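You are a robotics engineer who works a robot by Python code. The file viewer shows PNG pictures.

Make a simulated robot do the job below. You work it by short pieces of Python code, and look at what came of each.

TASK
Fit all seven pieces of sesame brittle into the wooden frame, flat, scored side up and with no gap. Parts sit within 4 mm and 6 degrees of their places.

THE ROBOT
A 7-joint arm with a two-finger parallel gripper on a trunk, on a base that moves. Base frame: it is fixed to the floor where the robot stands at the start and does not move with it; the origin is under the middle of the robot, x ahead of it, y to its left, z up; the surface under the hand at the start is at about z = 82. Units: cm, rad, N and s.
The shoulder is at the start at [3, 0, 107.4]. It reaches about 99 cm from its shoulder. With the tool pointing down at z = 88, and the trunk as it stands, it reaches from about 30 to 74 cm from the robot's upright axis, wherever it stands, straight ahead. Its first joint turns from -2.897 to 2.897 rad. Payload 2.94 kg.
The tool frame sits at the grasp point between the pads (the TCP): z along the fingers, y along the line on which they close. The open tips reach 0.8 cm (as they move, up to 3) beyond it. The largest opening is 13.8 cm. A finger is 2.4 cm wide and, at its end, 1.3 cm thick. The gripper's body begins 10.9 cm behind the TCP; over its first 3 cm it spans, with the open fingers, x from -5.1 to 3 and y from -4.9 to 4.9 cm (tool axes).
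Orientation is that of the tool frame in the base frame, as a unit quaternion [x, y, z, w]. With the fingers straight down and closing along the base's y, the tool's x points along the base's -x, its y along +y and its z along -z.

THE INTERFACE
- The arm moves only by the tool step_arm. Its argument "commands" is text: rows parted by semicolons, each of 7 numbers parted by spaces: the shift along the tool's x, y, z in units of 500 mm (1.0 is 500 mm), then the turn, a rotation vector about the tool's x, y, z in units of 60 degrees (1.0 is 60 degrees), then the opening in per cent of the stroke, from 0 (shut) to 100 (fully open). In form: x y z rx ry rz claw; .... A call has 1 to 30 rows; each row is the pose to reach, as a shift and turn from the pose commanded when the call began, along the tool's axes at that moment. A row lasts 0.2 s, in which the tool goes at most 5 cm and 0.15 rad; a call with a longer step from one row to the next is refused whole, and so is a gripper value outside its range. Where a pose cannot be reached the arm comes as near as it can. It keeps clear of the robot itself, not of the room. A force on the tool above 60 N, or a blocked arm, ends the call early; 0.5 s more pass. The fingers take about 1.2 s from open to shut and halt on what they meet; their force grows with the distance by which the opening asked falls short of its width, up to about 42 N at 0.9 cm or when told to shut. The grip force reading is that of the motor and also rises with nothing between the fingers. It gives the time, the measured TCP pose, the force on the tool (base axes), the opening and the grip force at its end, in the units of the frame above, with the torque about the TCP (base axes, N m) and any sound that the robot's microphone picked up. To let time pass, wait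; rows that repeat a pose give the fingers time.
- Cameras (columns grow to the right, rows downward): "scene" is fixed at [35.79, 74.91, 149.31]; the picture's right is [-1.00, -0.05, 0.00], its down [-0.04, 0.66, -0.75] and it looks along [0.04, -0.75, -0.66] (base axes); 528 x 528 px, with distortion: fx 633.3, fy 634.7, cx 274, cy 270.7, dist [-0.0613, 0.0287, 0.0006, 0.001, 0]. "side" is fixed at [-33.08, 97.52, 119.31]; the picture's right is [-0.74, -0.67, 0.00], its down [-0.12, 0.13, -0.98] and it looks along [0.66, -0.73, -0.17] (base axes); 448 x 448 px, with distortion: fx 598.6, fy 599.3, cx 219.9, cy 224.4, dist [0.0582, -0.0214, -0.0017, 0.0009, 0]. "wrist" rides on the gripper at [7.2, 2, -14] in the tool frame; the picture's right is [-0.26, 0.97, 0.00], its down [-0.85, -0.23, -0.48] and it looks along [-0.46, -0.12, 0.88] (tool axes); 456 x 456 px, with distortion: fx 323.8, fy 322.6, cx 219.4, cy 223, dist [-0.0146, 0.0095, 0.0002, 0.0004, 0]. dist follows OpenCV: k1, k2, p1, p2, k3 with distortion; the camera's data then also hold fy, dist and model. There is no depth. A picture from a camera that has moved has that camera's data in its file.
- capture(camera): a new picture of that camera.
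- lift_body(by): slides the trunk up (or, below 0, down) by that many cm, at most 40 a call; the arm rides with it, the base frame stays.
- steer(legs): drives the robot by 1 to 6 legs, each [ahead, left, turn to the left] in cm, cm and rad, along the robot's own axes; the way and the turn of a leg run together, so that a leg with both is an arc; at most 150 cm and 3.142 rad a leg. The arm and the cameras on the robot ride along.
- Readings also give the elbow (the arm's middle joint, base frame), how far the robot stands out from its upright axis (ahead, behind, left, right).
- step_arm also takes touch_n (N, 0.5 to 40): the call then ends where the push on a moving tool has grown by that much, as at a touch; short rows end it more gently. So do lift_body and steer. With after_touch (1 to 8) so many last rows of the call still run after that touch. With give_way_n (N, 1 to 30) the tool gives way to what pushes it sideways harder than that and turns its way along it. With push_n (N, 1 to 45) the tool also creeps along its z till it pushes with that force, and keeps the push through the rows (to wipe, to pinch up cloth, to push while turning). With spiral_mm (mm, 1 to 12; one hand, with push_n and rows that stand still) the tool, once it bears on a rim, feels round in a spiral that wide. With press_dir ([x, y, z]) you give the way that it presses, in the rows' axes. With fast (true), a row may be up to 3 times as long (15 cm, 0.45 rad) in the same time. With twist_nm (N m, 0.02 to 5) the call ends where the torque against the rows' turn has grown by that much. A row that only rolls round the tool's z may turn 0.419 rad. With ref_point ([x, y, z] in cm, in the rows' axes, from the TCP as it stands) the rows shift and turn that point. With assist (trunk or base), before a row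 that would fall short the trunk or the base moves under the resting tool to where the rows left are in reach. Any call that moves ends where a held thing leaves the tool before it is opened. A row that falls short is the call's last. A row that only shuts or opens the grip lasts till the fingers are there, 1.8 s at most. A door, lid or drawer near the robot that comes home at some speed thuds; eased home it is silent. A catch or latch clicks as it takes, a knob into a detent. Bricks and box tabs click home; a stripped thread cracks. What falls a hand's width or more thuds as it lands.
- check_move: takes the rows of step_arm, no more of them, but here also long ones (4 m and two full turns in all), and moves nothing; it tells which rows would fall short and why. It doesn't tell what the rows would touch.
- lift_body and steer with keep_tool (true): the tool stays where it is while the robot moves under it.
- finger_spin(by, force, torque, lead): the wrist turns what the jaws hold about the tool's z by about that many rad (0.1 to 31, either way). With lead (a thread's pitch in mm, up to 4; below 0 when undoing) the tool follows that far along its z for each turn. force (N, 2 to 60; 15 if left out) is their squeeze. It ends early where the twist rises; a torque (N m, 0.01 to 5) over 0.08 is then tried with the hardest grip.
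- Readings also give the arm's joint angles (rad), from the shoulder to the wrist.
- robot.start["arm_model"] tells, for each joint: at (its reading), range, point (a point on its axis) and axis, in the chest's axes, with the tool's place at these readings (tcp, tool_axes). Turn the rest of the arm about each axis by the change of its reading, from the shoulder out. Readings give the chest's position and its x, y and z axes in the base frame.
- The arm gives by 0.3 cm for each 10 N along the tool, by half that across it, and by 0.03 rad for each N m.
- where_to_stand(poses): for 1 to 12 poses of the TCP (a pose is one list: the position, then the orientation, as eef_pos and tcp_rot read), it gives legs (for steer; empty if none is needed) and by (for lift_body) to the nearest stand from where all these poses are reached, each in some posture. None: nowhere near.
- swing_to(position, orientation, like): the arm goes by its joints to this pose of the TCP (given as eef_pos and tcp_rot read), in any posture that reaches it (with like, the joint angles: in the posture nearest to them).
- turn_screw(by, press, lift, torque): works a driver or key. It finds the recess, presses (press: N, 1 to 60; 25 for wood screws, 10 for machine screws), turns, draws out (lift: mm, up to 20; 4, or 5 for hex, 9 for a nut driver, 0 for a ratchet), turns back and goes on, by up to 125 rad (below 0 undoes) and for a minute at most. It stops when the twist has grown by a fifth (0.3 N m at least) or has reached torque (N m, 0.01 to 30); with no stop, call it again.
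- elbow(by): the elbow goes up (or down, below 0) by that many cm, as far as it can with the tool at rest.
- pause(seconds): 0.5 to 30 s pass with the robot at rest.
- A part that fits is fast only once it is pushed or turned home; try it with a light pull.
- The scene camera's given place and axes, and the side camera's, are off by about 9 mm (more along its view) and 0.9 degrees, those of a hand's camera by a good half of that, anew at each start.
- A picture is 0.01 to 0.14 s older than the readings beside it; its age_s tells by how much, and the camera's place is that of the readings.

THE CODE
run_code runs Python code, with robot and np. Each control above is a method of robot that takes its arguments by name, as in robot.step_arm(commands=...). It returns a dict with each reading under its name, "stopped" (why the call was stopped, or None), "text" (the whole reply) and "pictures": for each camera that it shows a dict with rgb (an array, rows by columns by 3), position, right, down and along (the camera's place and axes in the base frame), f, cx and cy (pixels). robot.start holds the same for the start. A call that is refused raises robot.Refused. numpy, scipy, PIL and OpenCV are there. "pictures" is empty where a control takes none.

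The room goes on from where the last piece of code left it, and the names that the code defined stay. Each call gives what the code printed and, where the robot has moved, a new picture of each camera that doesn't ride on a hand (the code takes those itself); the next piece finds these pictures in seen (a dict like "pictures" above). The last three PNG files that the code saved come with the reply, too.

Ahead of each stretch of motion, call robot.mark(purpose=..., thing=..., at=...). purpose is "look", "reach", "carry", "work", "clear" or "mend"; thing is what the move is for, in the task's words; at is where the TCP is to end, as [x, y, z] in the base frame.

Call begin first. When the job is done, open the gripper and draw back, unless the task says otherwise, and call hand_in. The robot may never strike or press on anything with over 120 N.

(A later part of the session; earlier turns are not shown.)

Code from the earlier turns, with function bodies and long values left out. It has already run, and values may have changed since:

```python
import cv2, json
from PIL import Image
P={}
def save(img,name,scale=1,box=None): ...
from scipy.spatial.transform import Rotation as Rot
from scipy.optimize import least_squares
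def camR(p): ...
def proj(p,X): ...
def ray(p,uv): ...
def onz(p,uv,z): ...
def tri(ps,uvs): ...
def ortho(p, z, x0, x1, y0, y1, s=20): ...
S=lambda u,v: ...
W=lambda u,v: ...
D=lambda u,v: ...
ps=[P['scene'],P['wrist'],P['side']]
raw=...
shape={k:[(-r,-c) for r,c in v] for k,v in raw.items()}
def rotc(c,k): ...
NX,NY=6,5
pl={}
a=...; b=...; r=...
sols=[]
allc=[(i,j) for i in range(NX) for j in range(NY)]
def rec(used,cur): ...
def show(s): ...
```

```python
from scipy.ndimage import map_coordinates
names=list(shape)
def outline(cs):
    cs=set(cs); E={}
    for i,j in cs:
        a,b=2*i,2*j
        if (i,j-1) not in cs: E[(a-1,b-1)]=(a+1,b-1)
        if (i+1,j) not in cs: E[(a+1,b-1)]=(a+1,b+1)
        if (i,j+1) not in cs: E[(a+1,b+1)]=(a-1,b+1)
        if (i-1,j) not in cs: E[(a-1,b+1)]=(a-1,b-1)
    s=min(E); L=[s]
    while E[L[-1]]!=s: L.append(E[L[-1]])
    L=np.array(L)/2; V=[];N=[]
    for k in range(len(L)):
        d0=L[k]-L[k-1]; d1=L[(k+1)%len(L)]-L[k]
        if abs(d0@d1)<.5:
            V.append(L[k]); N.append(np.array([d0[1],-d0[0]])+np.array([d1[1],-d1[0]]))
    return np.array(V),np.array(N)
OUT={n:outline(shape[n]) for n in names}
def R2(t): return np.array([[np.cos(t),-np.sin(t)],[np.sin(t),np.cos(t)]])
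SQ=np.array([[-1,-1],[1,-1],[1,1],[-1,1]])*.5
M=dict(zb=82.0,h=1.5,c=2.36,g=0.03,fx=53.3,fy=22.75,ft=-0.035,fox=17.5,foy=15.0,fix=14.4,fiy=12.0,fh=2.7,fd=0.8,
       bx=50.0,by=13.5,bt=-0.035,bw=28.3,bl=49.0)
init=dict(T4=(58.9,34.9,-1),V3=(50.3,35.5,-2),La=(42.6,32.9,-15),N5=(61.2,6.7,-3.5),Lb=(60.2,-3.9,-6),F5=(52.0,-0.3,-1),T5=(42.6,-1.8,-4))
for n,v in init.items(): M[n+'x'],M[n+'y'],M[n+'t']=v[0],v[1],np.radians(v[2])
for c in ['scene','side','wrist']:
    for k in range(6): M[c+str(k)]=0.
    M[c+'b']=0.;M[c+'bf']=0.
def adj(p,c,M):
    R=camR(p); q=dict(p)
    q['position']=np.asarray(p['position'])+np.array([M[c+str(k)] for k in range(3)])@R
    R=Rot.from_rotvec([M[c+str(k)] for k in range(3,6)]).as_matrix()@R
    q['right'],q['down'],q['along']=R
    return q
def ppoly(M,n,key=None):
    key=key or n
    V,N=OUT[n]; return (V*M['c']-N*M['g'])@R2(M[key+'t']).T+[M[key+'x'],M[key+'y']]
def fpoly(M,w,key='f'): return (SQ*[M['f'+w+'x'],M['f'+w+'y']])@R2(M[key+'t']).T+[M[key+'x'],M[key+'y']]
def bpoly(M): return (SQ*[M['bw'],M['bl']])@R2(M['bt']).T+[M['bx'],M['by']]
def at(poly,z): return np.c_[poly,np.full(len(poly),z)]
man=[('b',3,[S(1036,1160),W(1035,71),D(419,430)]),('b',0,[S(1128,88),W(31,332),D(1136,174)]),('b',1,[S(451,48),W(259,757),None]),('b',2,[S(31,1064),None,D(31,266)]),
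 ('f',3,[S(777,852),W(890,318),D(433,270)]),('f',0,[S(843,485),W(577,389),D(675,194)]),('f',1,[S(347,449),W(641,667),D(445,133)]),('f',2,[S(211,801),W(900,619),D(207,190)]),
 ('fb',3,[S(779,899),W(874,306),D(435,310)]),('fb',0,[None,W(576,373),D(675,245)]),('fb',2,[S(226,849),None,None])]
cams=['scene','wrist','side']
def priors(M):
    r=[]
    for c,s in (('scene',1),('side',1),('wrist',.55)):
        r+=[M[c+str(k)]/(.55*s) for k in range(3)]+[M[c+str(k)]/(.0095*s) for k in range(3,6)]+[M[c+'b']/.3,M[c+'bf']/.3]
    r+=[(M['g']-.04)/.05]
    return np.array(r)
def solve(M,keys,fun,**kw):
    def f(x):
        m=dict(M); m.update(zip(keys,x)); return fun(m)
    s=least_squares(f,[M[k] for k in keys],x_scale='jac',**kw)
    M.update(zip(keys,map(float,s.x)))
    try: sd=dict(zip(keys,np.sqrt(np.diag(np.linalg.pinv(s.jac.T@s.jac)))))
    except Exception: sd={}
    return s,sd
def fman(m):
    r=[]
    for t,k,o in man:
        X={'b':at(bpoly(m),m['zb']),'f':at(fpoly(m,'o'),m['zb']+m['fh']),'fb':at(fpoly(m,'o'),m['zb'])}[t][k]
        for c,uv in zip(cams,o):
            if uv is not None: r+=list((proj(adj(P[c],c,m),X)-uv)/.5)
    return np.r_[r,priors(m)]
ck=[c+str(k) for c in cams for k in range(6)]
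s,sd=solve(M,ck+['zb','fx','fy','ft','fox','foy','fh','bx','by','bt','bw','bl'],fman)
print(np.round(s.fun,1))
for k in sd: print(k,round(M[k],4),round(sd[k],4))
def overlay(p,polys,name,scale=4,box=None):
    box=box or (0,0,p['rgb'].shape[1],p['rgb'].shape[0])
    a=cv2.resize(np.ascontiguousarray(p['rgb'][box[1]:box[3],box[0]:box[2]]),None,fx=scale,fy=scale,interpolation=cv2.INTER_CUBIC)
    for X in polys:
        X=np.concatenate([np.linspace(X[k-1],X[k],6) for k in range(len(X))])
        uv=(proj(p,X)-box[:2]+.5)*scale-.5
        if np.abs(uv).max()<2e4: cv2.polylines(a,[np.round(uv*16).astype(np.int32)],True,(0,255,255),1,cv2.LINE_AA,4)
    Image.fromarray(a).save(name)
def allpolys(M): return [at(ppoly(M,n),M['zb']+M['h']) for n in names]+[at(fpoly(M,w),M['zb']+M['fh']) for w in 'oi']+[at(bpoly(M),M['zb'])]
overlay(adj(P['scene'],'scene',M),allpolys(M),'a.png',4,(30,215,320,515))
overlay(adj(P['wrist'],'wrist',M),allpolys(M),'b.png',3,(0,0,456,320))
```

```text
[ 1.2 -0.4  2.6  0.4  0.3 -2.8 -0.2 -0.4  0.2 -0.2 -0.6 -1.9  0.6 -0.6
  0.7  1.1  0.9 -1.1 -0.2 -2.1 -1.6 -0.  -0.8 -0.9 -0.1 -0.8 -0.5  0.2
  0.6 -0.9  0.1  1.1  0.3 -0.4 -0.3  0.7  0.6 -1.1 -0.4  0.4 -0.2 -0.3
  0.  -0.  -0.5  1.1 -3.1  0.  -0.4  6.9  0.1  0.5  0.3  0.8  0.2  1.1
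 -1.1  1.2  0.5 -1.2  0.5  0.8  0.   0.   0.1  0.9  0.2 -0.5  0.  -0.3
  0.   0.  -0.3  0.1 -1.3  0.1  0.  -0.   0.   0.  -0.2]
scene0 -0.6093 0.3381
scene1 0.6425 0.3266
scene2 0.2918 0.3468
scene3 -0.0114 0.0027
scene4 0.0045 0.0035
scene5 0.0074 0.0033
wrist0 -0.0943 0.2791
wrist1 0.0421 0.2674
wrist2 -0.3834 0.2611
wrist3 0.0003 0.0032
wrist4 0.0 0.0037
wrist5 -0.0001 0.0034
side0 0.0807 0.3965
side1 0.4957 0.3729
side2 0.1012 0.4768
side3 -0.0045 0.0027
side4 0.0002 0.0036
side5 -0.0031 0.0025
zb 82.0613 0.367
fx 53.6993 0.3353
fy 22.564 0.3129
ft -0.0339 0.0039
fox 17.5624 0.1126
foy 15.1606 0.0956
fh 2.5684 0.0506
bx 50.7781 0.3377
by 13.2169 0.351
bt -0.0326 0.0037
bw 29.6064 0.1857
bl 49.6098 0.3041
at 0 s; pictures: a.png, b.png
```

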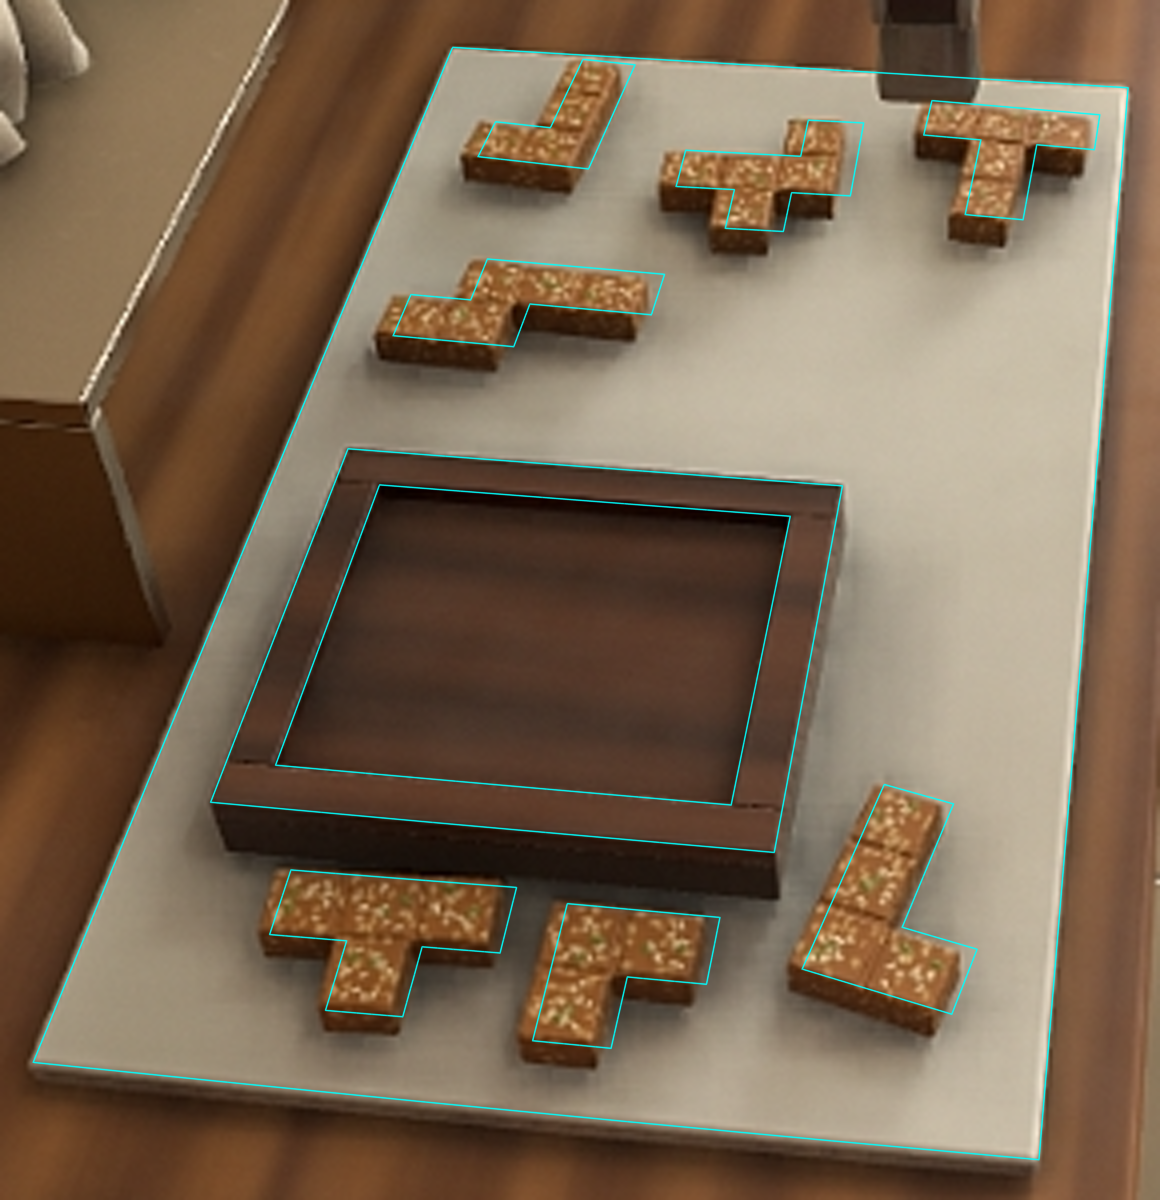

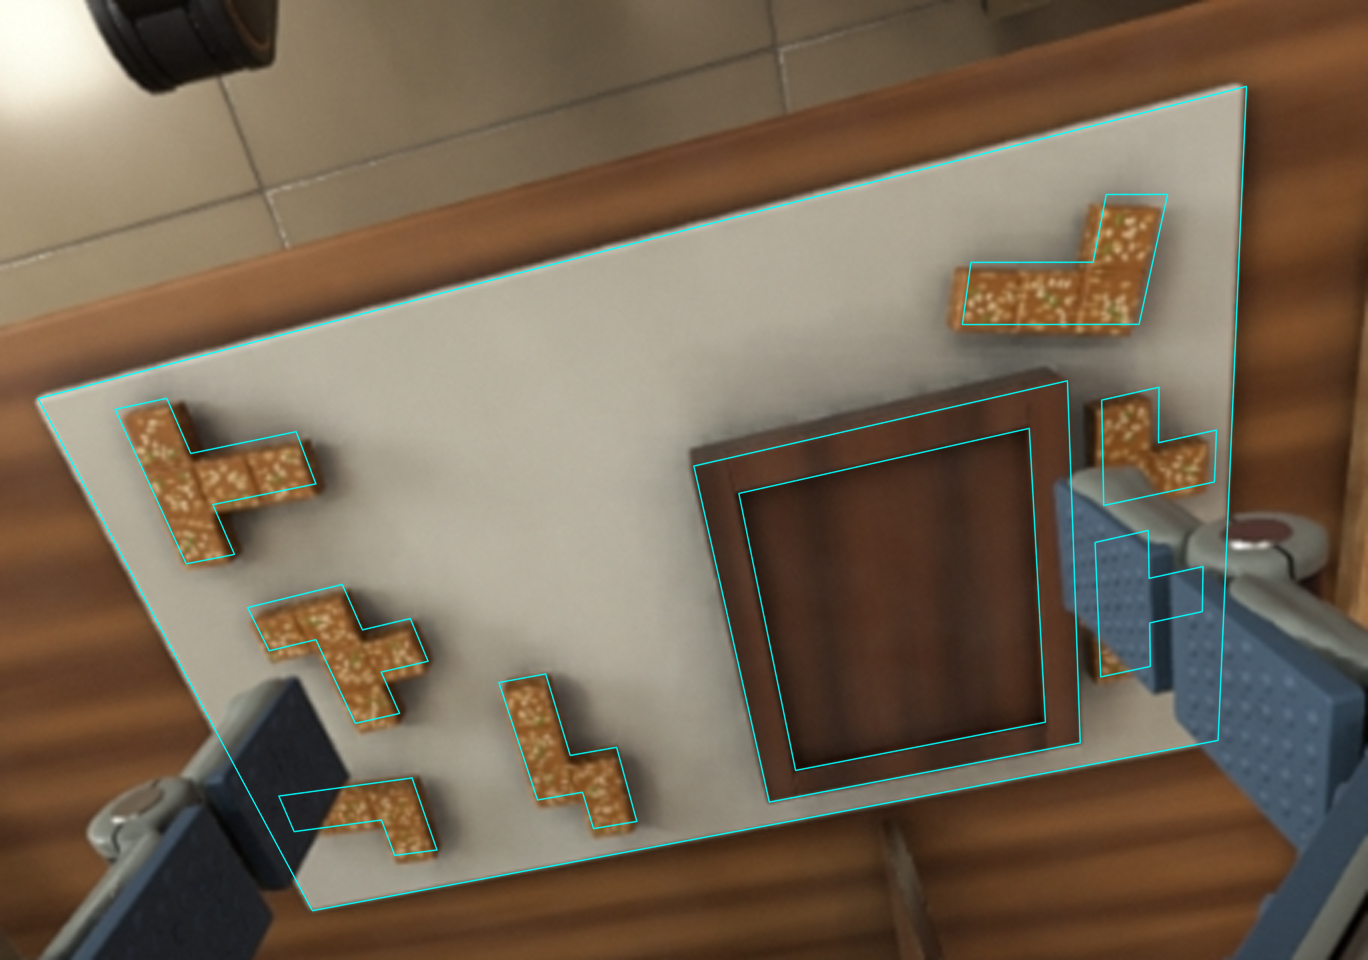

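```python
def verts(M,inst,v):
    n,key,mode=inst
    if n=='fo': q=fpoly(M,'o',key); return np.r_[at(q,M['zb']),at(q,M['zb']+M['fh'])]
    if n=='fi': q=fpoly(M,'i',key)[::-1]; return np.r_[at(q,M['zb']+M['fh']-M['fd']),at(q,M['zb']+M['fh'])]
    if n=='b': q=bpoly(M); return np.r_[at(q,M['zb']-M['bh']),at(q,M['zb'])]
    q=ppoly(M,n,key)
    if mode=='held':   # in the 'upright hand' frame: x=-tool x, y=tool y, z up
        X=np.r_[at(q,M[key+'z']),at(q,M[key+'z']+M['h'])]
        X=Rot.from_rotvec([M[key+'a'],M[key+'e'],0]).apply(X)
        return (X*[-1,1,-1])@v['R'].T+v['pos']
    z=M['zb'] if mode=='board' else M['zb']+M['fh']-M['fd']
    return np.r_[at(q,z),at(q,z+M['h'])]
def inpoly(pts,poly):
    x,y=pts[:,0:1],pts[:,1:2]; a=poly; b=np.roll(poly,-1,0)
    c=((a[:,1]>y)!=(b[:,1]>y))&(x<(b[:,0]-a[:,0])*(y-a[:,1])/(b[:,1]-a[:,1]+1e-12)+a[:,0])
    return c.sum(1)%2==1
def vcam(M,v):
    p=adj(v['pic'],v['cam'],M)
    if 'id' in v and v['id']+'0' in M: p=adj(p,v['id'],M)
    return p
def idmap(M,v,uv):
    # nearest object along the pixel rays
    p=vcam(M,v); d=ray(p,uv); o=p['position']; best=np.full(len(d),1e9); who=np.full(len(d),-1)
    for k,inst in enumerate(v['insts']):
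        X=verts(M,inst,v); n=len(X)//2; top=X[n:]; z0=X[:n,2].mean(); z1=top[:,2].mean()
        if inst[0]=='fi':
            t=(z0-o[2])/d[:,2]; ok=inpoly(o[:2]+d[:,:2]*t[:,None],top[:,:2])
        else:
            t=(z1-o[2])/d[:,2]; pt=o[:2]+d[:,:2]*t[:,None]; ok=inpoly(pt,top[:,:2])
            if inst[0]=='fo': ok&=~inpoly(pt,fpoly(M,'i',inst[1]))
        ok&=(t<best)&(t>0); best[ok]=t[ok]; who[ok]=k
        for e in range(n):
            a=top[e,:2]; b=top[(e+1)%n,:2]; nn=np.array([b[1]-a[1],a[0]-b[0]])
            t=((a-o[:2])@nn)/(d[:,:2]@nn+1e-12); h=o+d*t[:,None]; s=(h[:,:2]-a)@(b-a)/((b-a)@(b-a))
            ok=(s>=0)&(s<=1)&(h[:,2]>=z0)&(h[:,2]<=z1)&(t<best)&(t>0); best[ok]=t[ok]; who[ok]=k
    return who,best
def lin(a): 
    a=a/255.; return np.where(a<.04045,a/12.92,((a+.055)/1.055)**2.4)
def gripmask(v):
    m=np.zeros(v['pic']['rgb'].shape[:2],np.uint8)
    for q in v.get('mask',[]): cv2.fillPoly(m,[np.round(q).astype(np.int32)],1)
    if v['cam']=='wrist':
        a=cv2.GaussianBlur(v['pic']['rgb'].astype(np.float32),(0,0),1.2)
        b=((a[...,2]>a[...,0]+3)|((a[...,1]>a[...,0]+3)&(a[...,2]>a[...,0]*.85))).astype(np.uint8)
        m|=cv2.morphologyEx(b,cv2.MORPH_OPEN,np.ones((5,5),np.uint8))
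    return cv2.dilate(m,np.ones((7,7),np.uint8))
def findedges(M,v,rng=3.,only=None):
    p=vcam(M,v); o=p['position']; img=v['pic']['rgb'].astype(float); H,Wd=img.shape[:2]; gm=gripmask(v)
    obs=[]; R=camR(p)
    for k,inst in enumerate(v['insts']):
        if only is not None and inst[1] not in only: continue
        X=verts(M,inst,v); n=len(X)//2
        vis=[]
        for e in range(n):
            a=X[e];b=X[(e+1)%n]; vis.append((o[:2]-a[:2])@[b[1]-a[1],a[0]-b[0]]>0)
        E=[]
        for e in range(n):
            f=(e+1)%n
            if inst[0]=='fi':
                E.append((n+e,n+f))
                if vis[e]: E.append((e,f))
                continue
            if inst[0]=='b':
                if not vis[e]: E.append((n+e,n+f))
                continue
            E.append((e,f) if vis[e] else (n+e,n+f))
            if vis[e]!=vis[f]: E.append((f,n+f) if vis[e] else (n+f,f))
        rows=[]
        for a,b in E:
            if min((X[a]-o)@R[2],(X[b]-o)@R[2])<2: 
                L=300
            else:
                L=min(np.linalg.norm(proj(p,X[b])-proj(p,X[a])),500)
            if L<5.5: continue
            step=4 if inst[0] in shape else 8
            m=max(1,int((L-4)/step)); ts=(2+(np.arange(m)+.5)*(L-4)/m)/L
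            rows+=[(a,b,t) for t in ts]
        if not rows: continue
        rows=np.array(rows); A=rows[:,0].astype(int);B=rows[:,1].astype(int);T=rows[:,2]
        Q=X[A]+(X[B]-X[A])*T[:,None]; dep=(Q-o)@R[2]; uv=proj(p,Q)
        ok=(dep>2)&(uv[:,0]>8)&(uv[:,0]<Wd-9)&(uv[:,1]>8)&(uv[:,1]<H-9)
        A,B,T,Q,uv,dep=A[ok],B[ok],T[ok],Q[ok],uv[ok],dep[ok]
        if not len(A): continue
        tg=proj(p,Q+(X[B]-X[A])*1e-3)-uv; tg/=np.linalg.norm(tg,axis=1)[:,None]; nr=np.c_[-tg[:,1],tg[:,0]]
        ok=gm[np.round(uv[:,1]).astype(int),np.round(uv[:,0]).astype(int)]==0
        nm=np.array([i[0] for i in v['insts']]+['none'])
        wo,do=idmap(M,v,uv+nr*.7)
        for dt in (-2,2):
            wi,di=idmap(M,v,uv-nr*2.5+tg*dt); wo2,_=idmap(M,v,uv+nr*3+tg*dt)
            if inst[0]=='fi': ok&=np.isin(nm[wi],['fi','fo'])&np.isin(nm[wo2],['fi','fo'])
            else: ok&=(wi==k)&(wo!=k)&(wo2==wo)&(do>dep-.6)
        if inst[0]=='fi':   # skip walls seen too thin to tell their edges apart
            Q2=Q.copy(); Q2[:,2]+=np.where(A>=n,-1,1)*M['fd']; wdt=np.abs(((proj(p,Q2)-uv)*nr).sum(1))
            ok&=~(np.array(vis)[A%n]&(wdt<3))
        ss=np.arange(-rng-3,rng+3.01,.25); keep=[];ms=[];ws=[]
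        hw=1.5 if inst[0] in shape else 3.5
        for i in np.nonzero(ok)[0]:
            pts=uv[i]+ss[:,None,None]*nr[i]+np.arange(-hw,hw+.1,1)[None,:,None]*tg[i]
            pr=np.stack([map_coordinates(img[...,c],[pts[...,1],pts[...,0]],order=1,mode='nearest').mean(1) for c in range(3)],-1)
            bg=nm[wo[i]]
            if inst[0] in shape:
                if bg=='b': sig=pr[:,2]-.55*pr[:,0]; thr=8
                elif bg in('fi','fo'): sig=-(pr[:,0]-.55*pr[:,2]); thr=8
                else: continue
            elif inst[0]=='fo':
                if bg!='b': continue
                sig=pr[:,1]; thr=8
            elif inst[0]=='b': sig=-pr[:,2]; thr=15
            else:
                sig=pr.mean(1); thr=2.5
                if A[i]>=n: sig=-sig
            g=sig[6:]-sig[:-6]; sc=ss[3:-3]
            g=np.convolve(g,[.1,.25,.3,.25,.1],'same')
            gg=np.where(np.abs(sc)<=rng,g,-1e9); j=gg.argmax()
            if g[j]<thr or g[j-1]>g[j] or g[j+1]>g[j]: continue
            w=np.clip(g[max(0,j-6):j+7]-.5*g[j],0,None); off=(w*sc[max(0,j-6):j+7]).sum()/w.sum()
            keep.append(i); ms.append(uv[i]+off*nr[i]); ws.append((.4 if A[i]<n else .7) if inst[0]=='fi' else (.6 if inst[0]=='b' else 1.))
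        if keep: obs.append(dict(inst=inst,A=A[keep],B=B[keep],T=T[keep],m=np.array(ms),n=nr[keep],w=np.array(ws)))
    v['obs']=obs
def vres(M,v,split=False):
    p=vcam(M,v); r=[]
    for o in v['obs']:
        X=verts(M,o['inst'],v); Q=X[o['A']]+(X[o['B']]-X[o['A']])*o['T'][:,None]
        nme=o['inst'][0]
        b=M[v['cam']+'b'] if nme in shape else (M[v['cam']+'bf'] if nme=='fo' else (-M[v['cam']+'bf'] if nme=='b' else 0))
        r.append((((proj(p,Q)-o['m'])*o['n']).sum(1)+b)*o['w']/.3)
    if split: return {o['inst'][0]+':'+o['inst'][1]:(len(x),round(float(np.sqrt(np.mean(x**2))*.3),2)) for o,x in zip(v['obs'],r)}
    r=np.concatenate(r) if r else np.zeros(0)
    return np.sign(r)*1.5*np.sqrt(np.log1p((r/1.5)**2))
def showv(M,v,name,scale=3,box=None,bottom=False):
    p=vcam(M,v); polys=[]
    for i in v['insts']:
        X=verts(M,i,v); polys.append(X[len(X)//2:])
        if bottom: polys.append(X[:len(X)//2])
    polys=[q for q in polys if ((q-p['position'])@camR(p)[2]).min()>2]
    overlay(p,polys,name,scale,box); a=np.array(Image.open(name)); b=box or (0,0)
    for o in v.get('obs',[]):
        for m in o['m']: cv2.circle(a,tuple(map(int,np.round((m-b[:2]+.5)*scale-.5))),1,(255,0,0),-1)
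    Image.fromarray(a).save(name)
M['bh']=.6
for n in names: M[n+'x']+=.55
base=[('b','b',''),('fo','f',''),('fi','f','')]
state={n:(n,n,'board') for n in names}
views=[dict(cam=c,pic=P[c],insts=base+list(state.values())) for c in cams]
views[0]['mask']=[np.array([S(870,0),S(985,0),S(985,102),S(875,102)])]
OPENMASK=[np.array([W(*q) for q in [(875,400),(905,385),(955,390),(1000,428),(1090,428),(1110,470),(1140,520),(1140,1140),(990,900),(1000,660),(880,510)]]),
  np.array([W(*q) for q in [(250,562),(293,648),(245,742),(130,930),(200,1000),(0,1140),(0,800),(70,690),(150,640),(200,575)]])]
views[1]['mask']=OPENMASK
gk=['zb','h','c','g','fx','fy','ft','fox','foy','fix','fiy','fh','fd','bx','by','bt','bw','bl']
pk=[n+a for n in names for a in 'xyt']; bk=[c+b for c in cams for b in('b','bf')]
for it,rng in enumerate([3,2.5,2,1.5]):
    for v in views: findedges(M,v,rng)
    s,sd=solve(M,pk if it==0 else gk+pk+ck+bk,lambda m:np.concatenate([vres(m,v) for v in views]+[priors(m)]),max_nfev=15)
for k in sd: print(k,round(M[k],4),round(sd[k],4),end=' | ')
for v in views: print('\n',vres(M,v,True))
showv(M,views[0],'a.png',4,(30,215,320,515));showv(M,views[1],'b.png',3,(0,0,456,320));showv(M,views[2],'c.png',4,(40,250,340,380))
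```

```text
zb 82.082 0.3466 | h 1.2991 0.0276 | c 2.3971 0.0143 | g 0.0882 0.0127 | fx 53.8533 0.3136 | fy 22.2147 0.2914 | ft -0.0337 0.0035 | fox 17.5828 0.105 | foy 15.1223 0.0938 | fix 14.5468 0.0855 | fiy 12.1242 0.073 | fh 2.6723 0.0252 | fd 0.7647 0.0342 | bx 47.6703 84.626 | by 12.8844 2.8632 | bt -0.0333 0.0035 | bw 36.4326 169.3045 | bl 49.7598 0.2855 | T4x 59.5555 0.3277 | T4y 34.4153 0.2801 | T4t 0.0176 0.0062 | V3x 51.0409 0.2984 | V3y 35.045 0.2682 | V3t -0.0507 0.0063 | Lax 43.2554 0.2775 | Lay 32.4311 0.2623 | Lat -0.2926 0.0043 | N5x 62.244 0.359 | N5y 6.1087 0.3483 | N5t -0.0834 0.0049 | Lbx 61.2115 0.3699 | Lby -4.5918 0.3875 | Lbt -0.1308 0.0074 | F5x 52.9716 0.3372 | F5y -0.8501 0.3641 | F5t -0.0037 0.0054 | T5x 43.3921 0.3142 | T5y -2.3625 0.3635 | T5t -0.1188 0.0047 | scene0 -0.5056 0.2866 | scene1 0.4526 0.2634 | scene2 0.3774 0.3254 | scene3 -0.0123 0.0012 | scene4 0.0066 0.0027 | scene5 0.005 0.0024 | wrist0 0.025 0.2752 | wrist1 0.1028 0.2608 | wrist2 -0.3206 0.2524 | wrist3 0.0041 0.0018 | wrist4 0.0065 0.0022 | wrist5 -0.0002 0.003 | side0 0.3592 0.3686 | side1 0.5109 0.2951 | side2 0.0013 0.4695 | side3 -0.0064 0.0011 | side4 0.0009 0.0034 | side5 -0.005 0.0012 | sceneb 0.1302 0.1047 | scenebf 0.1198 0.1499 | wristb 0.0672 0.1101 | wristbf 0.0744 0.1432 | sideb 0.214 0.087 | sidebf -0.003 0.1274 | 
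 {'b:b': (48, 0.06), 'fo:f': (49, 0.18), 'fi:f': (45, 0.1), 'T4:T4': (23, 0.29), 'V3:V3': (28, 0.5), 'La:La': (36, 0.16), 'N5:N5': (29, 0.14), 'Lb:Lb': (19, 0.08), 'F5:F5': (23, 0.18), 'T5:T5': (21, 0.29)}

 {'b:b': (66, 0.05), 'fo:f': (45, 0.34), 'fi:f': (32, 0.12), 'T4:T4': (1, 0.31), 'V3:V3': (14, 0.15), 'La:La': (40, 0.25), 'N5:N5': (29, 0.2), 'Lb:Lb': (16, 0.15), 'F5:F5': (27, 0.2), 'T5:T5': (39, 0.35)}

 {'b:b': (9, 0.23), 'fo:f': (7, 0.38), 'fi:f': (24, 0.33), 'T4:T4': (10, 0.11), 'V3:V3': (8, 0.08), 'La:La': (19, 0.16), 'N5:N5': (8, 0.18), 'Lb:Lb': (1, 0.09), 'F5:F5': (11, 0.09), 'T5:T5': (10, 0.18)}
at 0 s; pictures: a.png, b.png, c.png
```

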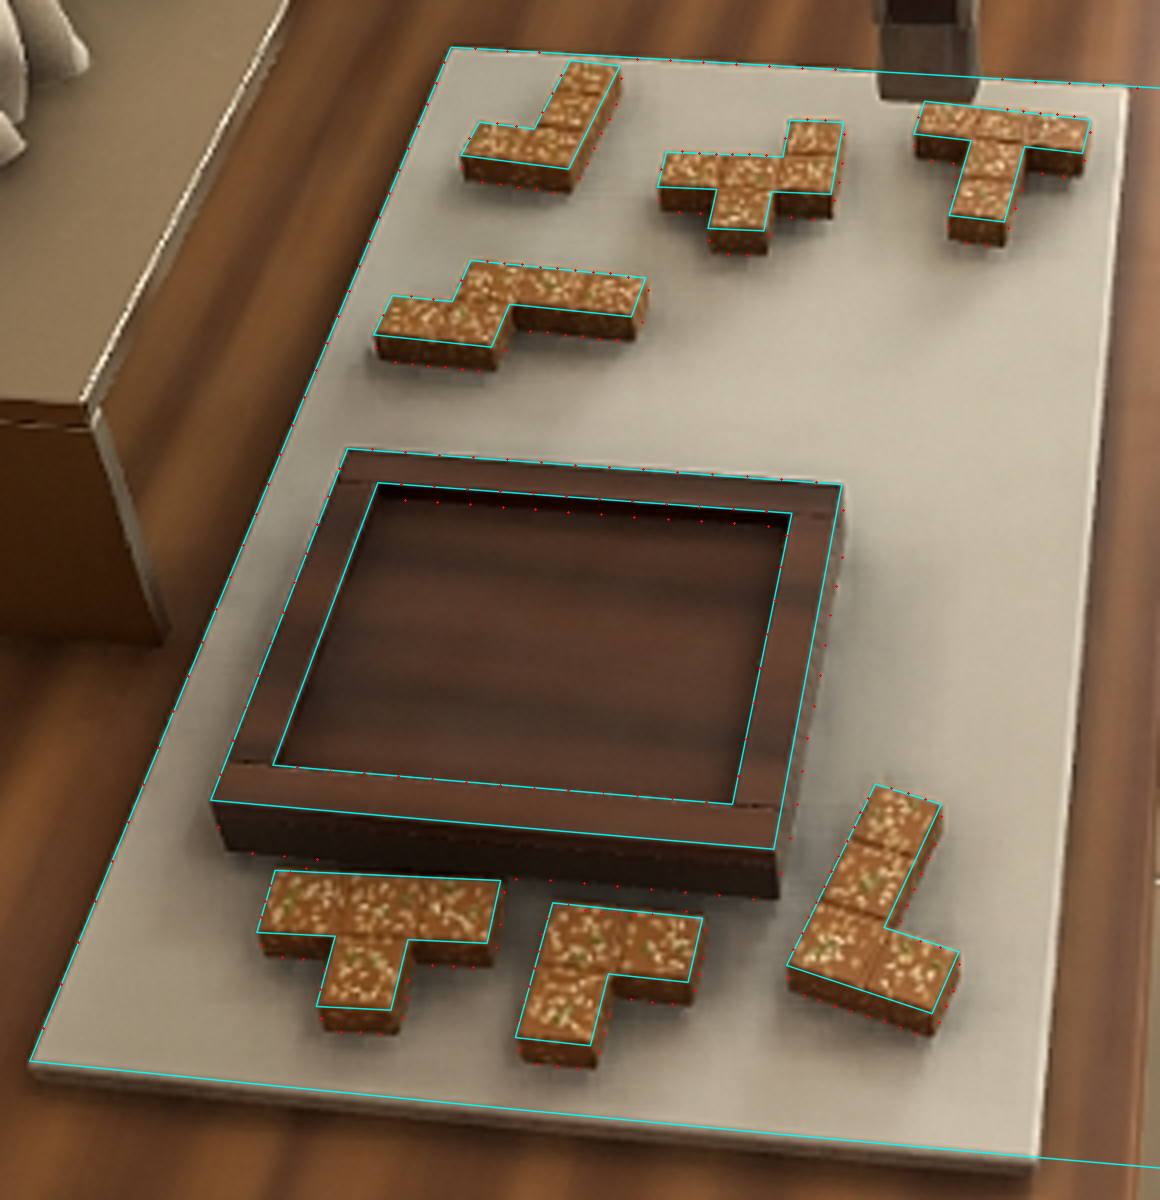

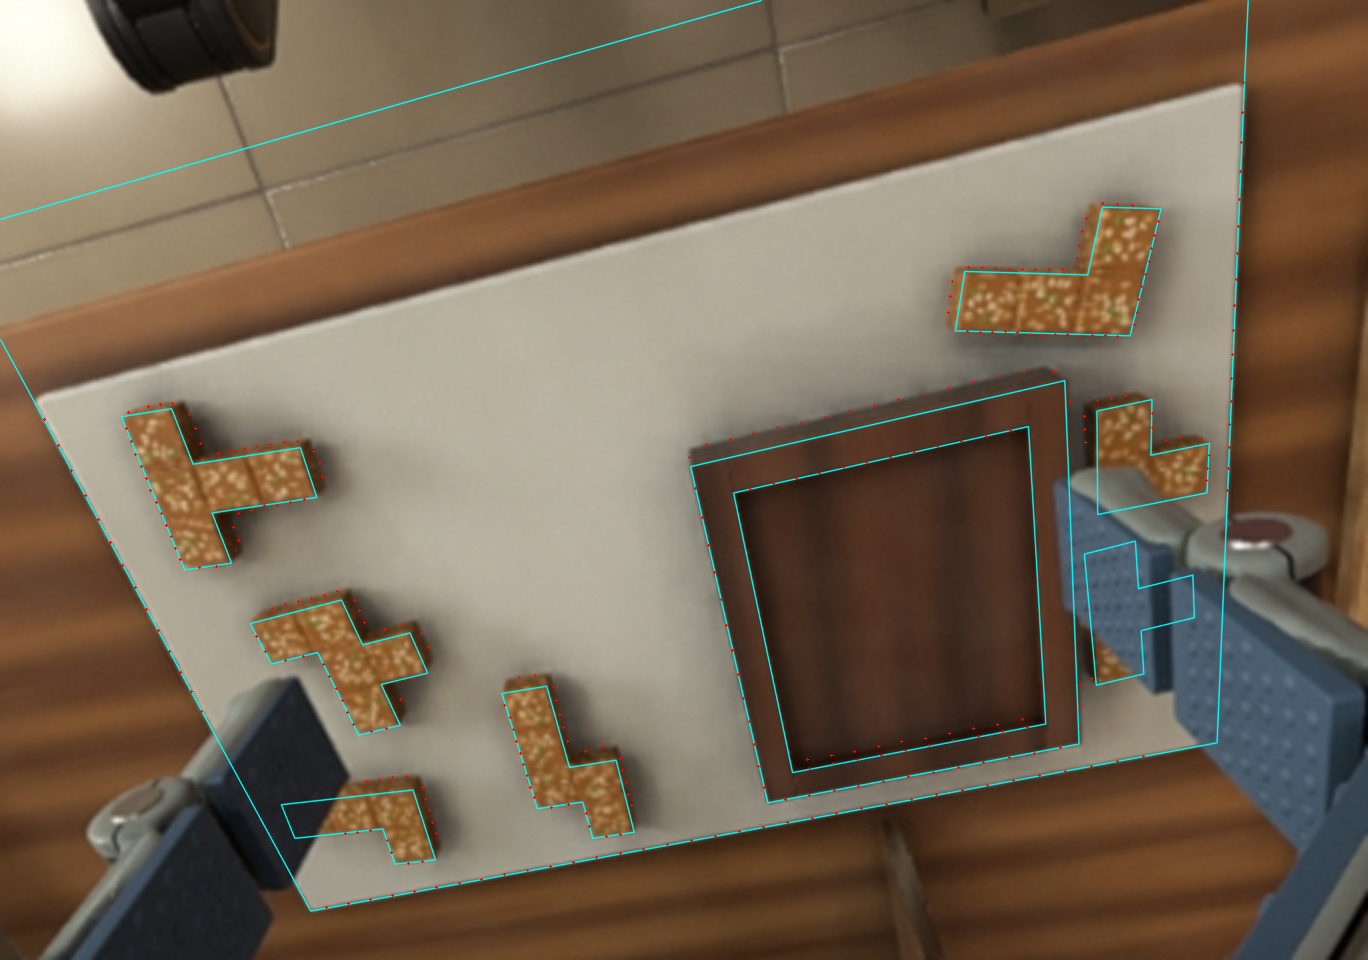

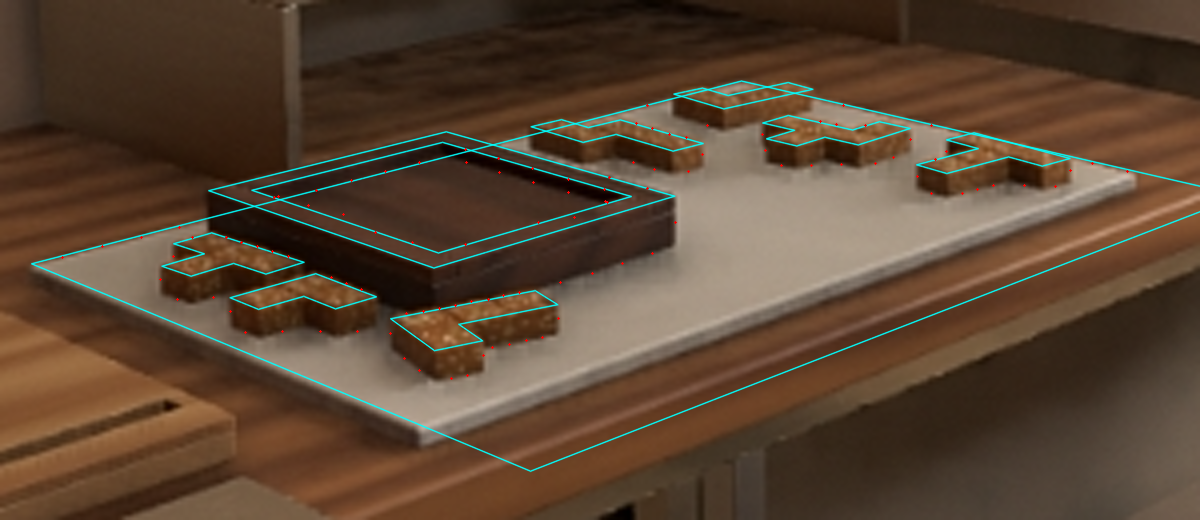

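```python
far=M['bx']+M['bw']/2*np.cos(M['bt']); d=(M['bw']-29.7)/2
M['bx']+=d*np.cos(M['bt']); M['by']+=d*np.sin(M['bt']); M['bw']=29.7; gk.remove('bw')
pa=[adj(P[c],c,M) for c in cams]
print(tri(pa,[np.array([52,317]),W(792,820),np.array([114,247])]))
print(tri(pa,[np.array([151,121]),W(122,925),np.array([267,220])]))
print(r['eef_pos'],r['tcp_rot']) if 'eef_pos' in r else print(r.keys())
print(robot.start['eef_pos'],robot.start['tcp_rot'])
R0=np.diag([-1.,1,-1])
def Ryaw(y): return Rot.from_euler('z',y).as_matrix()@R0
cmd=dict(pos=np.array([40.59,15.01,109.75]),R=R0.copy(),o=100.)
def rowstr(poses):
    out=[]
    for p,R,o in poses:
        d=cmd['R'].T@(p-cmd['pos'])/50; w=Rot.from_matrix(cmd['R'].T@R).as_rotvec()/(np.pi/3)
        out.append(' '.join('%.6f'%x for x in np.r_[d,w])+' %.2f'%o)
    return '; '.join(out)
print(robot.check_move(commands=rowstr([(np.array([51,35.3,94]),Ryaw(-1.62),30),(np.array([51,35.3,86]),Ryaw(-1.62),30),(np.array([57,27,88]),Ryaw(0),30),(np.array([58.5,-7,86]),Ryaw(1.44),30),(np.array([57,22,88]),Ryaw(0),30),(np.array([57,32,86]),Ryaw(-1.57),30)]))['text'])
save(P['side']['rgb'],'a.png',9,(165,70,285,200))
save(P['scene']['rgb'],'b.png',7,(200,100,330,250))
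save(P['wrist']['rgb'],'c.png',8,(330,140,456,300))
```

```text
(array([67.6800465 , 20.47760524, 92.86409869]), [array([ 0.8, -2.5]), array([-1.5, -2.5]), array([-2.2, -0.2])])
(array([ 62.46357881, -19.93698746,  95.60274962]), [array([ 5.1, 16.5]), array([-35.9,   0.2]), array([-15.6,  -5.4])])
Traceback (most recent call last):
  File "code6", line 7, in <module>
    print(r['eef_pos'],r['tcp_rot']) if 'eef_pos' in r else print(r.keys())
                                                                  ^^^^^^
AttributeError: 'list' object has no attribute 'keys'
at 0 s; pictures: none, as the robot has not moved
```

```python
print(onz(pa[0],[[52,317],[151,121]],93.0),onz(pa[1],[W(792,820),W(122,925)],93))
print(robot.start['eef_pos'],robot.start['tcp_rot'])
rr=robot.capture(camera='wrist'); print({k:v for k,v in rr.items() if k!='pictures'})
print(np.abs(rr['pictures']['wrist']['rgb'].astype(float)-P['wrist']['rgb']).mean())
R0=np.diag([-1.,1,-1])
def Ryaw(y): return Rot.from_euler('z',y).as_matrix()@R0
cmd=dict(pos=np.array([40.59,15.01,109.75]),R=R0.copy(),o=100.)
def rowstr(poses):
    out=[]
    for p,R,o in poses:
        d=cmd['R'].T@(p-cmd['pos'])/50; w=Rot.from_matrix(cmd['R'].T@R).as_rotvec()/(np.pi/3)
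        out.append(' '.join('%.6f'%x for x in np.r_[d,w])+' %.2f'%o)
    return '; '.join(out)
print(robot.check_move(commands=rowstr([(np.array([51,35.3,94]),Ryaw(-1.62),30),(np.array([51,35.3,86]),Ryaw(-1.62),30),(np.array([57,27,88]),Ryaw(0),30),(np.array([58.5,-7,86]),Ryaw(1.44),30),(np.array([57,22,88]),Ryaw(0),30),(np.array([57,32,86]),Ryaw(-1.57),30)]))['text'])
save(P['side']['rgb'],'a.png',9,(165,70,285,200))
save(P['scene']['rgb'],'b.png',7,(200,100,330,250))
save(P['wrist']['rgb'],'c.png',8,(330,140,456,300))
```

```text
[[ 67.5566319   21.05455961  93.        ]
 [ 66.00803926 -30.74450966  93.        ]] [[ 68.02979635  20.5931992   93.        ]
 [ 66.47185788 -18.19807635  93.        ]]
[40.61, 15.03, 109.77] [0.0, 1.0, 0.0, 0.0]
{'stopped': None, 'text': 'taken', 'taken': ''}
7.91232077818816
every row is in reach
at 0 s; pictures: scene, side, a.png, b.png, c.png
```

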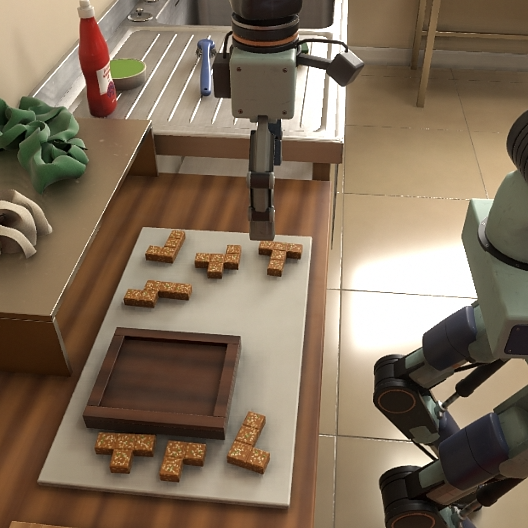

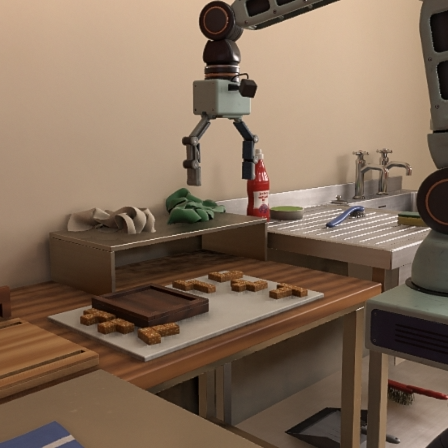

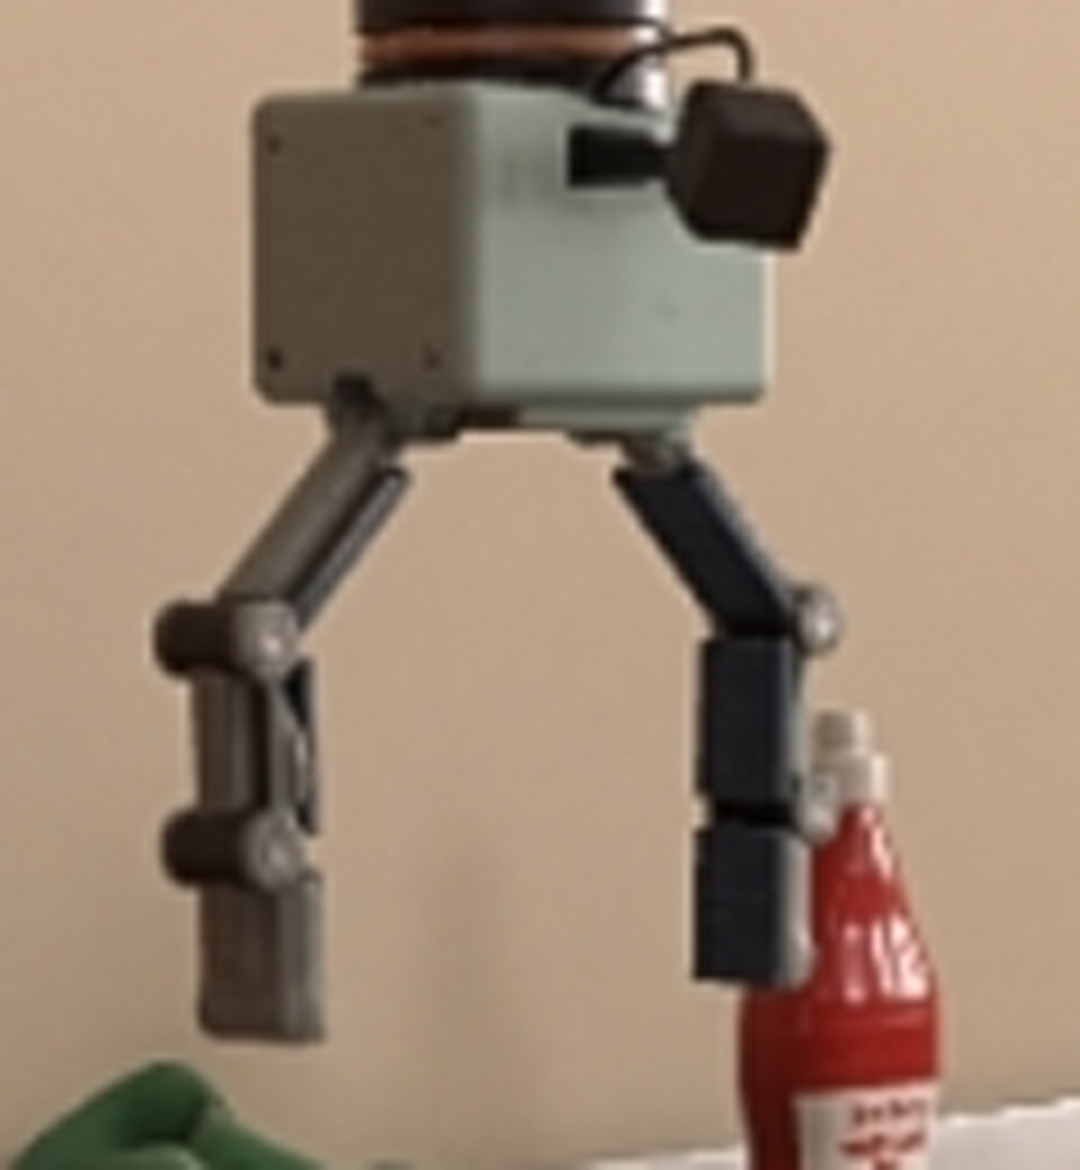

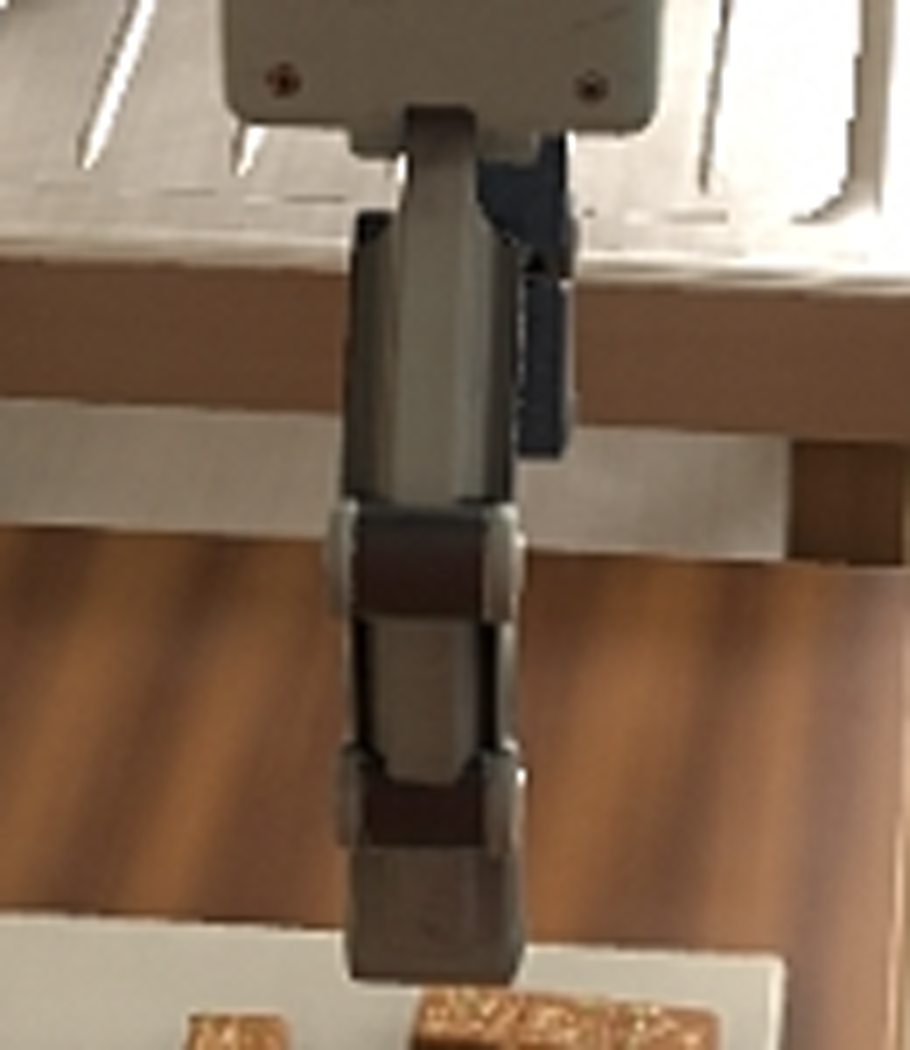

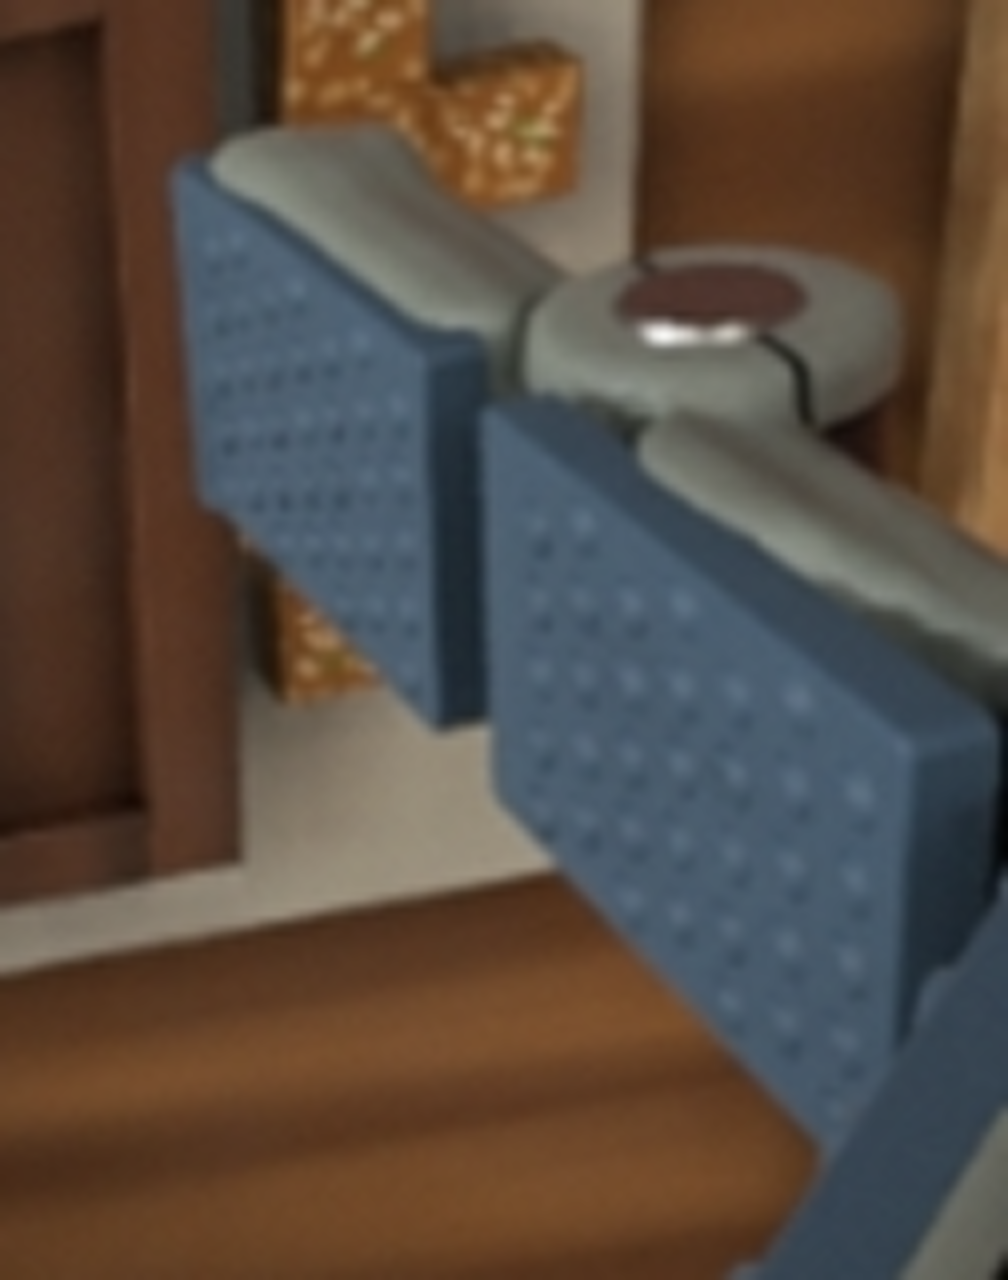

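```python
sol=sols[1]
def yawof(R): 
    A=R@R0.T; return np.arctan2(A[1,0],A[0,0])
cmd['yaw']=0.; cmd['tilt']=np.zeros(3)
last=robot.start; log=[]
def pct(w): return float(np.clip(w/13.8*100,0,100))
def brief(r):
    print({k:r[k] for k in ['stopped','time','eef_pos','tcp_rot','wrist_force','torque','grip_width','grasp_force','joint angles'] if k in r},{k:r[k] for k in r if 'sound' in k or 'mean' in k})
def RR(yaw,tilt): return Rot.from_rotvec(tilt).as_matrix()@Ryaw(yaw)
def path(goal,yaw=None,o=None,via=(),n=None,tilt=None,vmax=4.0,ywin=(0,1),owin=(0,.8)):
    goal=np.array(goal,float); yaw=cmd['yaw'] if yaw is None else yaw; o=cmd['o'] if o is None else o
    tilt=cmd['tilt'] if tilt is None else np.array(tilt,float)
    C=np.array([cmd['pos']]+[np.array(v,float) for v in via]+[goal])
    for _ in range(5):   # round the corners
        if len(C)>2:
            N=[C[0]]
            for k in range(1,len(C)-1):
                a=C[k-1]-C[k]; b=C[k+1]-C[k]; N+=[C[k]+a*.25,C[k]+b*.25]
            C=np.array(N+[C[-1]])
    sl=np.r_[0,np.cumsum(np.linalg.norm(np.diff(C,axis=0),axis=1))]
    def ease(t,a=.25):
        t=np.clip(t,0,1); v=1/(1-a)
        return np.where(t<a,v*t*t/(2*a),np.where(t>1-a,1-v*(1-t)**2/(2*a),v*(t-a/2)))
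    for m in range(n or 1,61):
        t=np.arange(m+1)/m; s=ease(t)*sl[-1]
        X=np.stack([np.interp(s,sl,C[:,k]) for k in range(3)],1)
        Y=cmd['yaw']+(yaw-cmd['yaw'])*ease((t-ywin[0])/(ywin[1]-ywin[0]),.12)
        O=cmd['o']+(o-cmd['o'])*np.clip((t-owin[0])/(owin[1]-owin[0]),0,1)
        if np.linalg.norm(np.diff(X,axis=0),axis=1).max()<=vmax and np.abs(np.diff(Y)).max()<=.146: break
    return [(X[k],RR(Y[k],cmd['tilt']+(tilt-cmd['tilt'])*t[k]),O[k]) for k in range(1,m+1)],yaw,tilt
def go(goal,yaw=None,o=None,touch=None,dry=False,**kw):
    global last
    ps,yaw,tilt=path(goal,yaw,o,**kw)
    if dry:
        print(len(ps),robot.check_move(commands=rowstr(ps[:30]))['text']); return ps
    for k in range(0,len(ps),30):
        a=dict(commands=rowstr(ps[k:k+30]))
        if touch: a['touch_n']=touch
        r=robot.step_arm(**a); last=r
        e=ps[k:k+30][-1]; cmd.update(pos=e[0].copy(),R=e[1],o=e[2])
        if r['stopped']:
            print('STOP',r['text']); cmd['pos']=np.array(r['eef_pos']); break
    cmd.update(yaw=yaw,tilt=tilt); log.append((dict(cmd),{k:v for k,v in r.items() if k!='pictures'}))
    print('cmd',np.round(cmd['pos'],2),round(yaw,4),len(ps),'rows'); brief(r); return r
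GRIP=dict(V3=(0,.25,-np.pi/2))
def pickpose(n):
    gx,gy,a=GRIP[n]; return R2(M[n+'t'])@[gx,gy]+[M[n+'x'],M[n+'y']],M[n+'t']+a
xy,yw=pickpose('V3')
robot.mark(purpose='reach',thing='three-cell corner piece of sesame brittle',at=[float(xy[0]),float(xy[1]),85.9])
r=go([*xy,92.0],yw,pct(3.6),via=[[*xy,98]],ywin=(0,.9))
print(r['text']); print(r['pictures'].keys())
def snap(cs=('wrist','scene','side')):
    return {c:robot.capture(camera=c)['pictures'][c] for c in cs}
Q=snap(); print({k:v for k,v in Q['wrist'].items() if k!='rgb'})
save(Q['wrist']['rgb'],'a.png',2.5)
```

```text
cmd [51.05 35.29 92.  ] -1.6215 15 rows
{'stopped': None, 'time': 3.5, 'eef_pos': [51.04, 35.14, 91.94], 'tcp_rot': [0.724, 0.69, 0.001, 0.001], 'wrist_force': [-1.2, 0.2, 0.3], 'torque': [0.01, 0.0, -0.02], 'grip_width': 3.58, 'grasp_force': 0.1, 'joint angles': [-0.592, 0.735, 0.07, 1.304, -0.054, 1.103, 2.288]} {}
time: 3.5
eef_pos: [51.04, 35.14, 91.94]
tcp_rot: [0.724, 0.69, 0.001, 0.001]
wrist_force: [-1.2, 0.2, 0.3]
torque: [0.01, 0.0, -0.02]
grip_width: 3.58
grasp_force: 0.1
joint angles: [-0.592, 0.735, 0.07, 1.304, -0.054, 1.103, 2.288]
elbow: [25.07, 15.34, 131.34]
joints allow a turn about the tool's z of: [1.222, -5.76]
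trunk travel left (down, up): [-29.4, 15.9]
robot x, y, heading: [0.32, -0.47, -0.005]
stands out: [55.9, 28.3, 44.8, 28.3]
chest position: [0.0, 0.01, 107.42]
chest axes: [[1.0, 0.0, 0.0001], [0.0, 1.0, 0.0001], [-0.0001, -0.0001, 1.0]]
dict_keys([])
{'position': array([ 53.32,  42.53, 105.9 ]), 'right': array([ 0.9513, -0.3084,  0.0042]), 'down': array([-0.2735, -0.8369,  0.4741]), 'along': array([-0.1427, -0.4521, -0.8804]), 'f': 323.8, 'cx': 219.4, 'cy': 223.0, 'fy': 322.6, 'dist': array([-0.0146,  0.0095,  0.0002,  0.0004,  0.    ]), 'model': 'radial', 'age_s': 0.045}
at 3 s; pictures: scene, side, a.png
```

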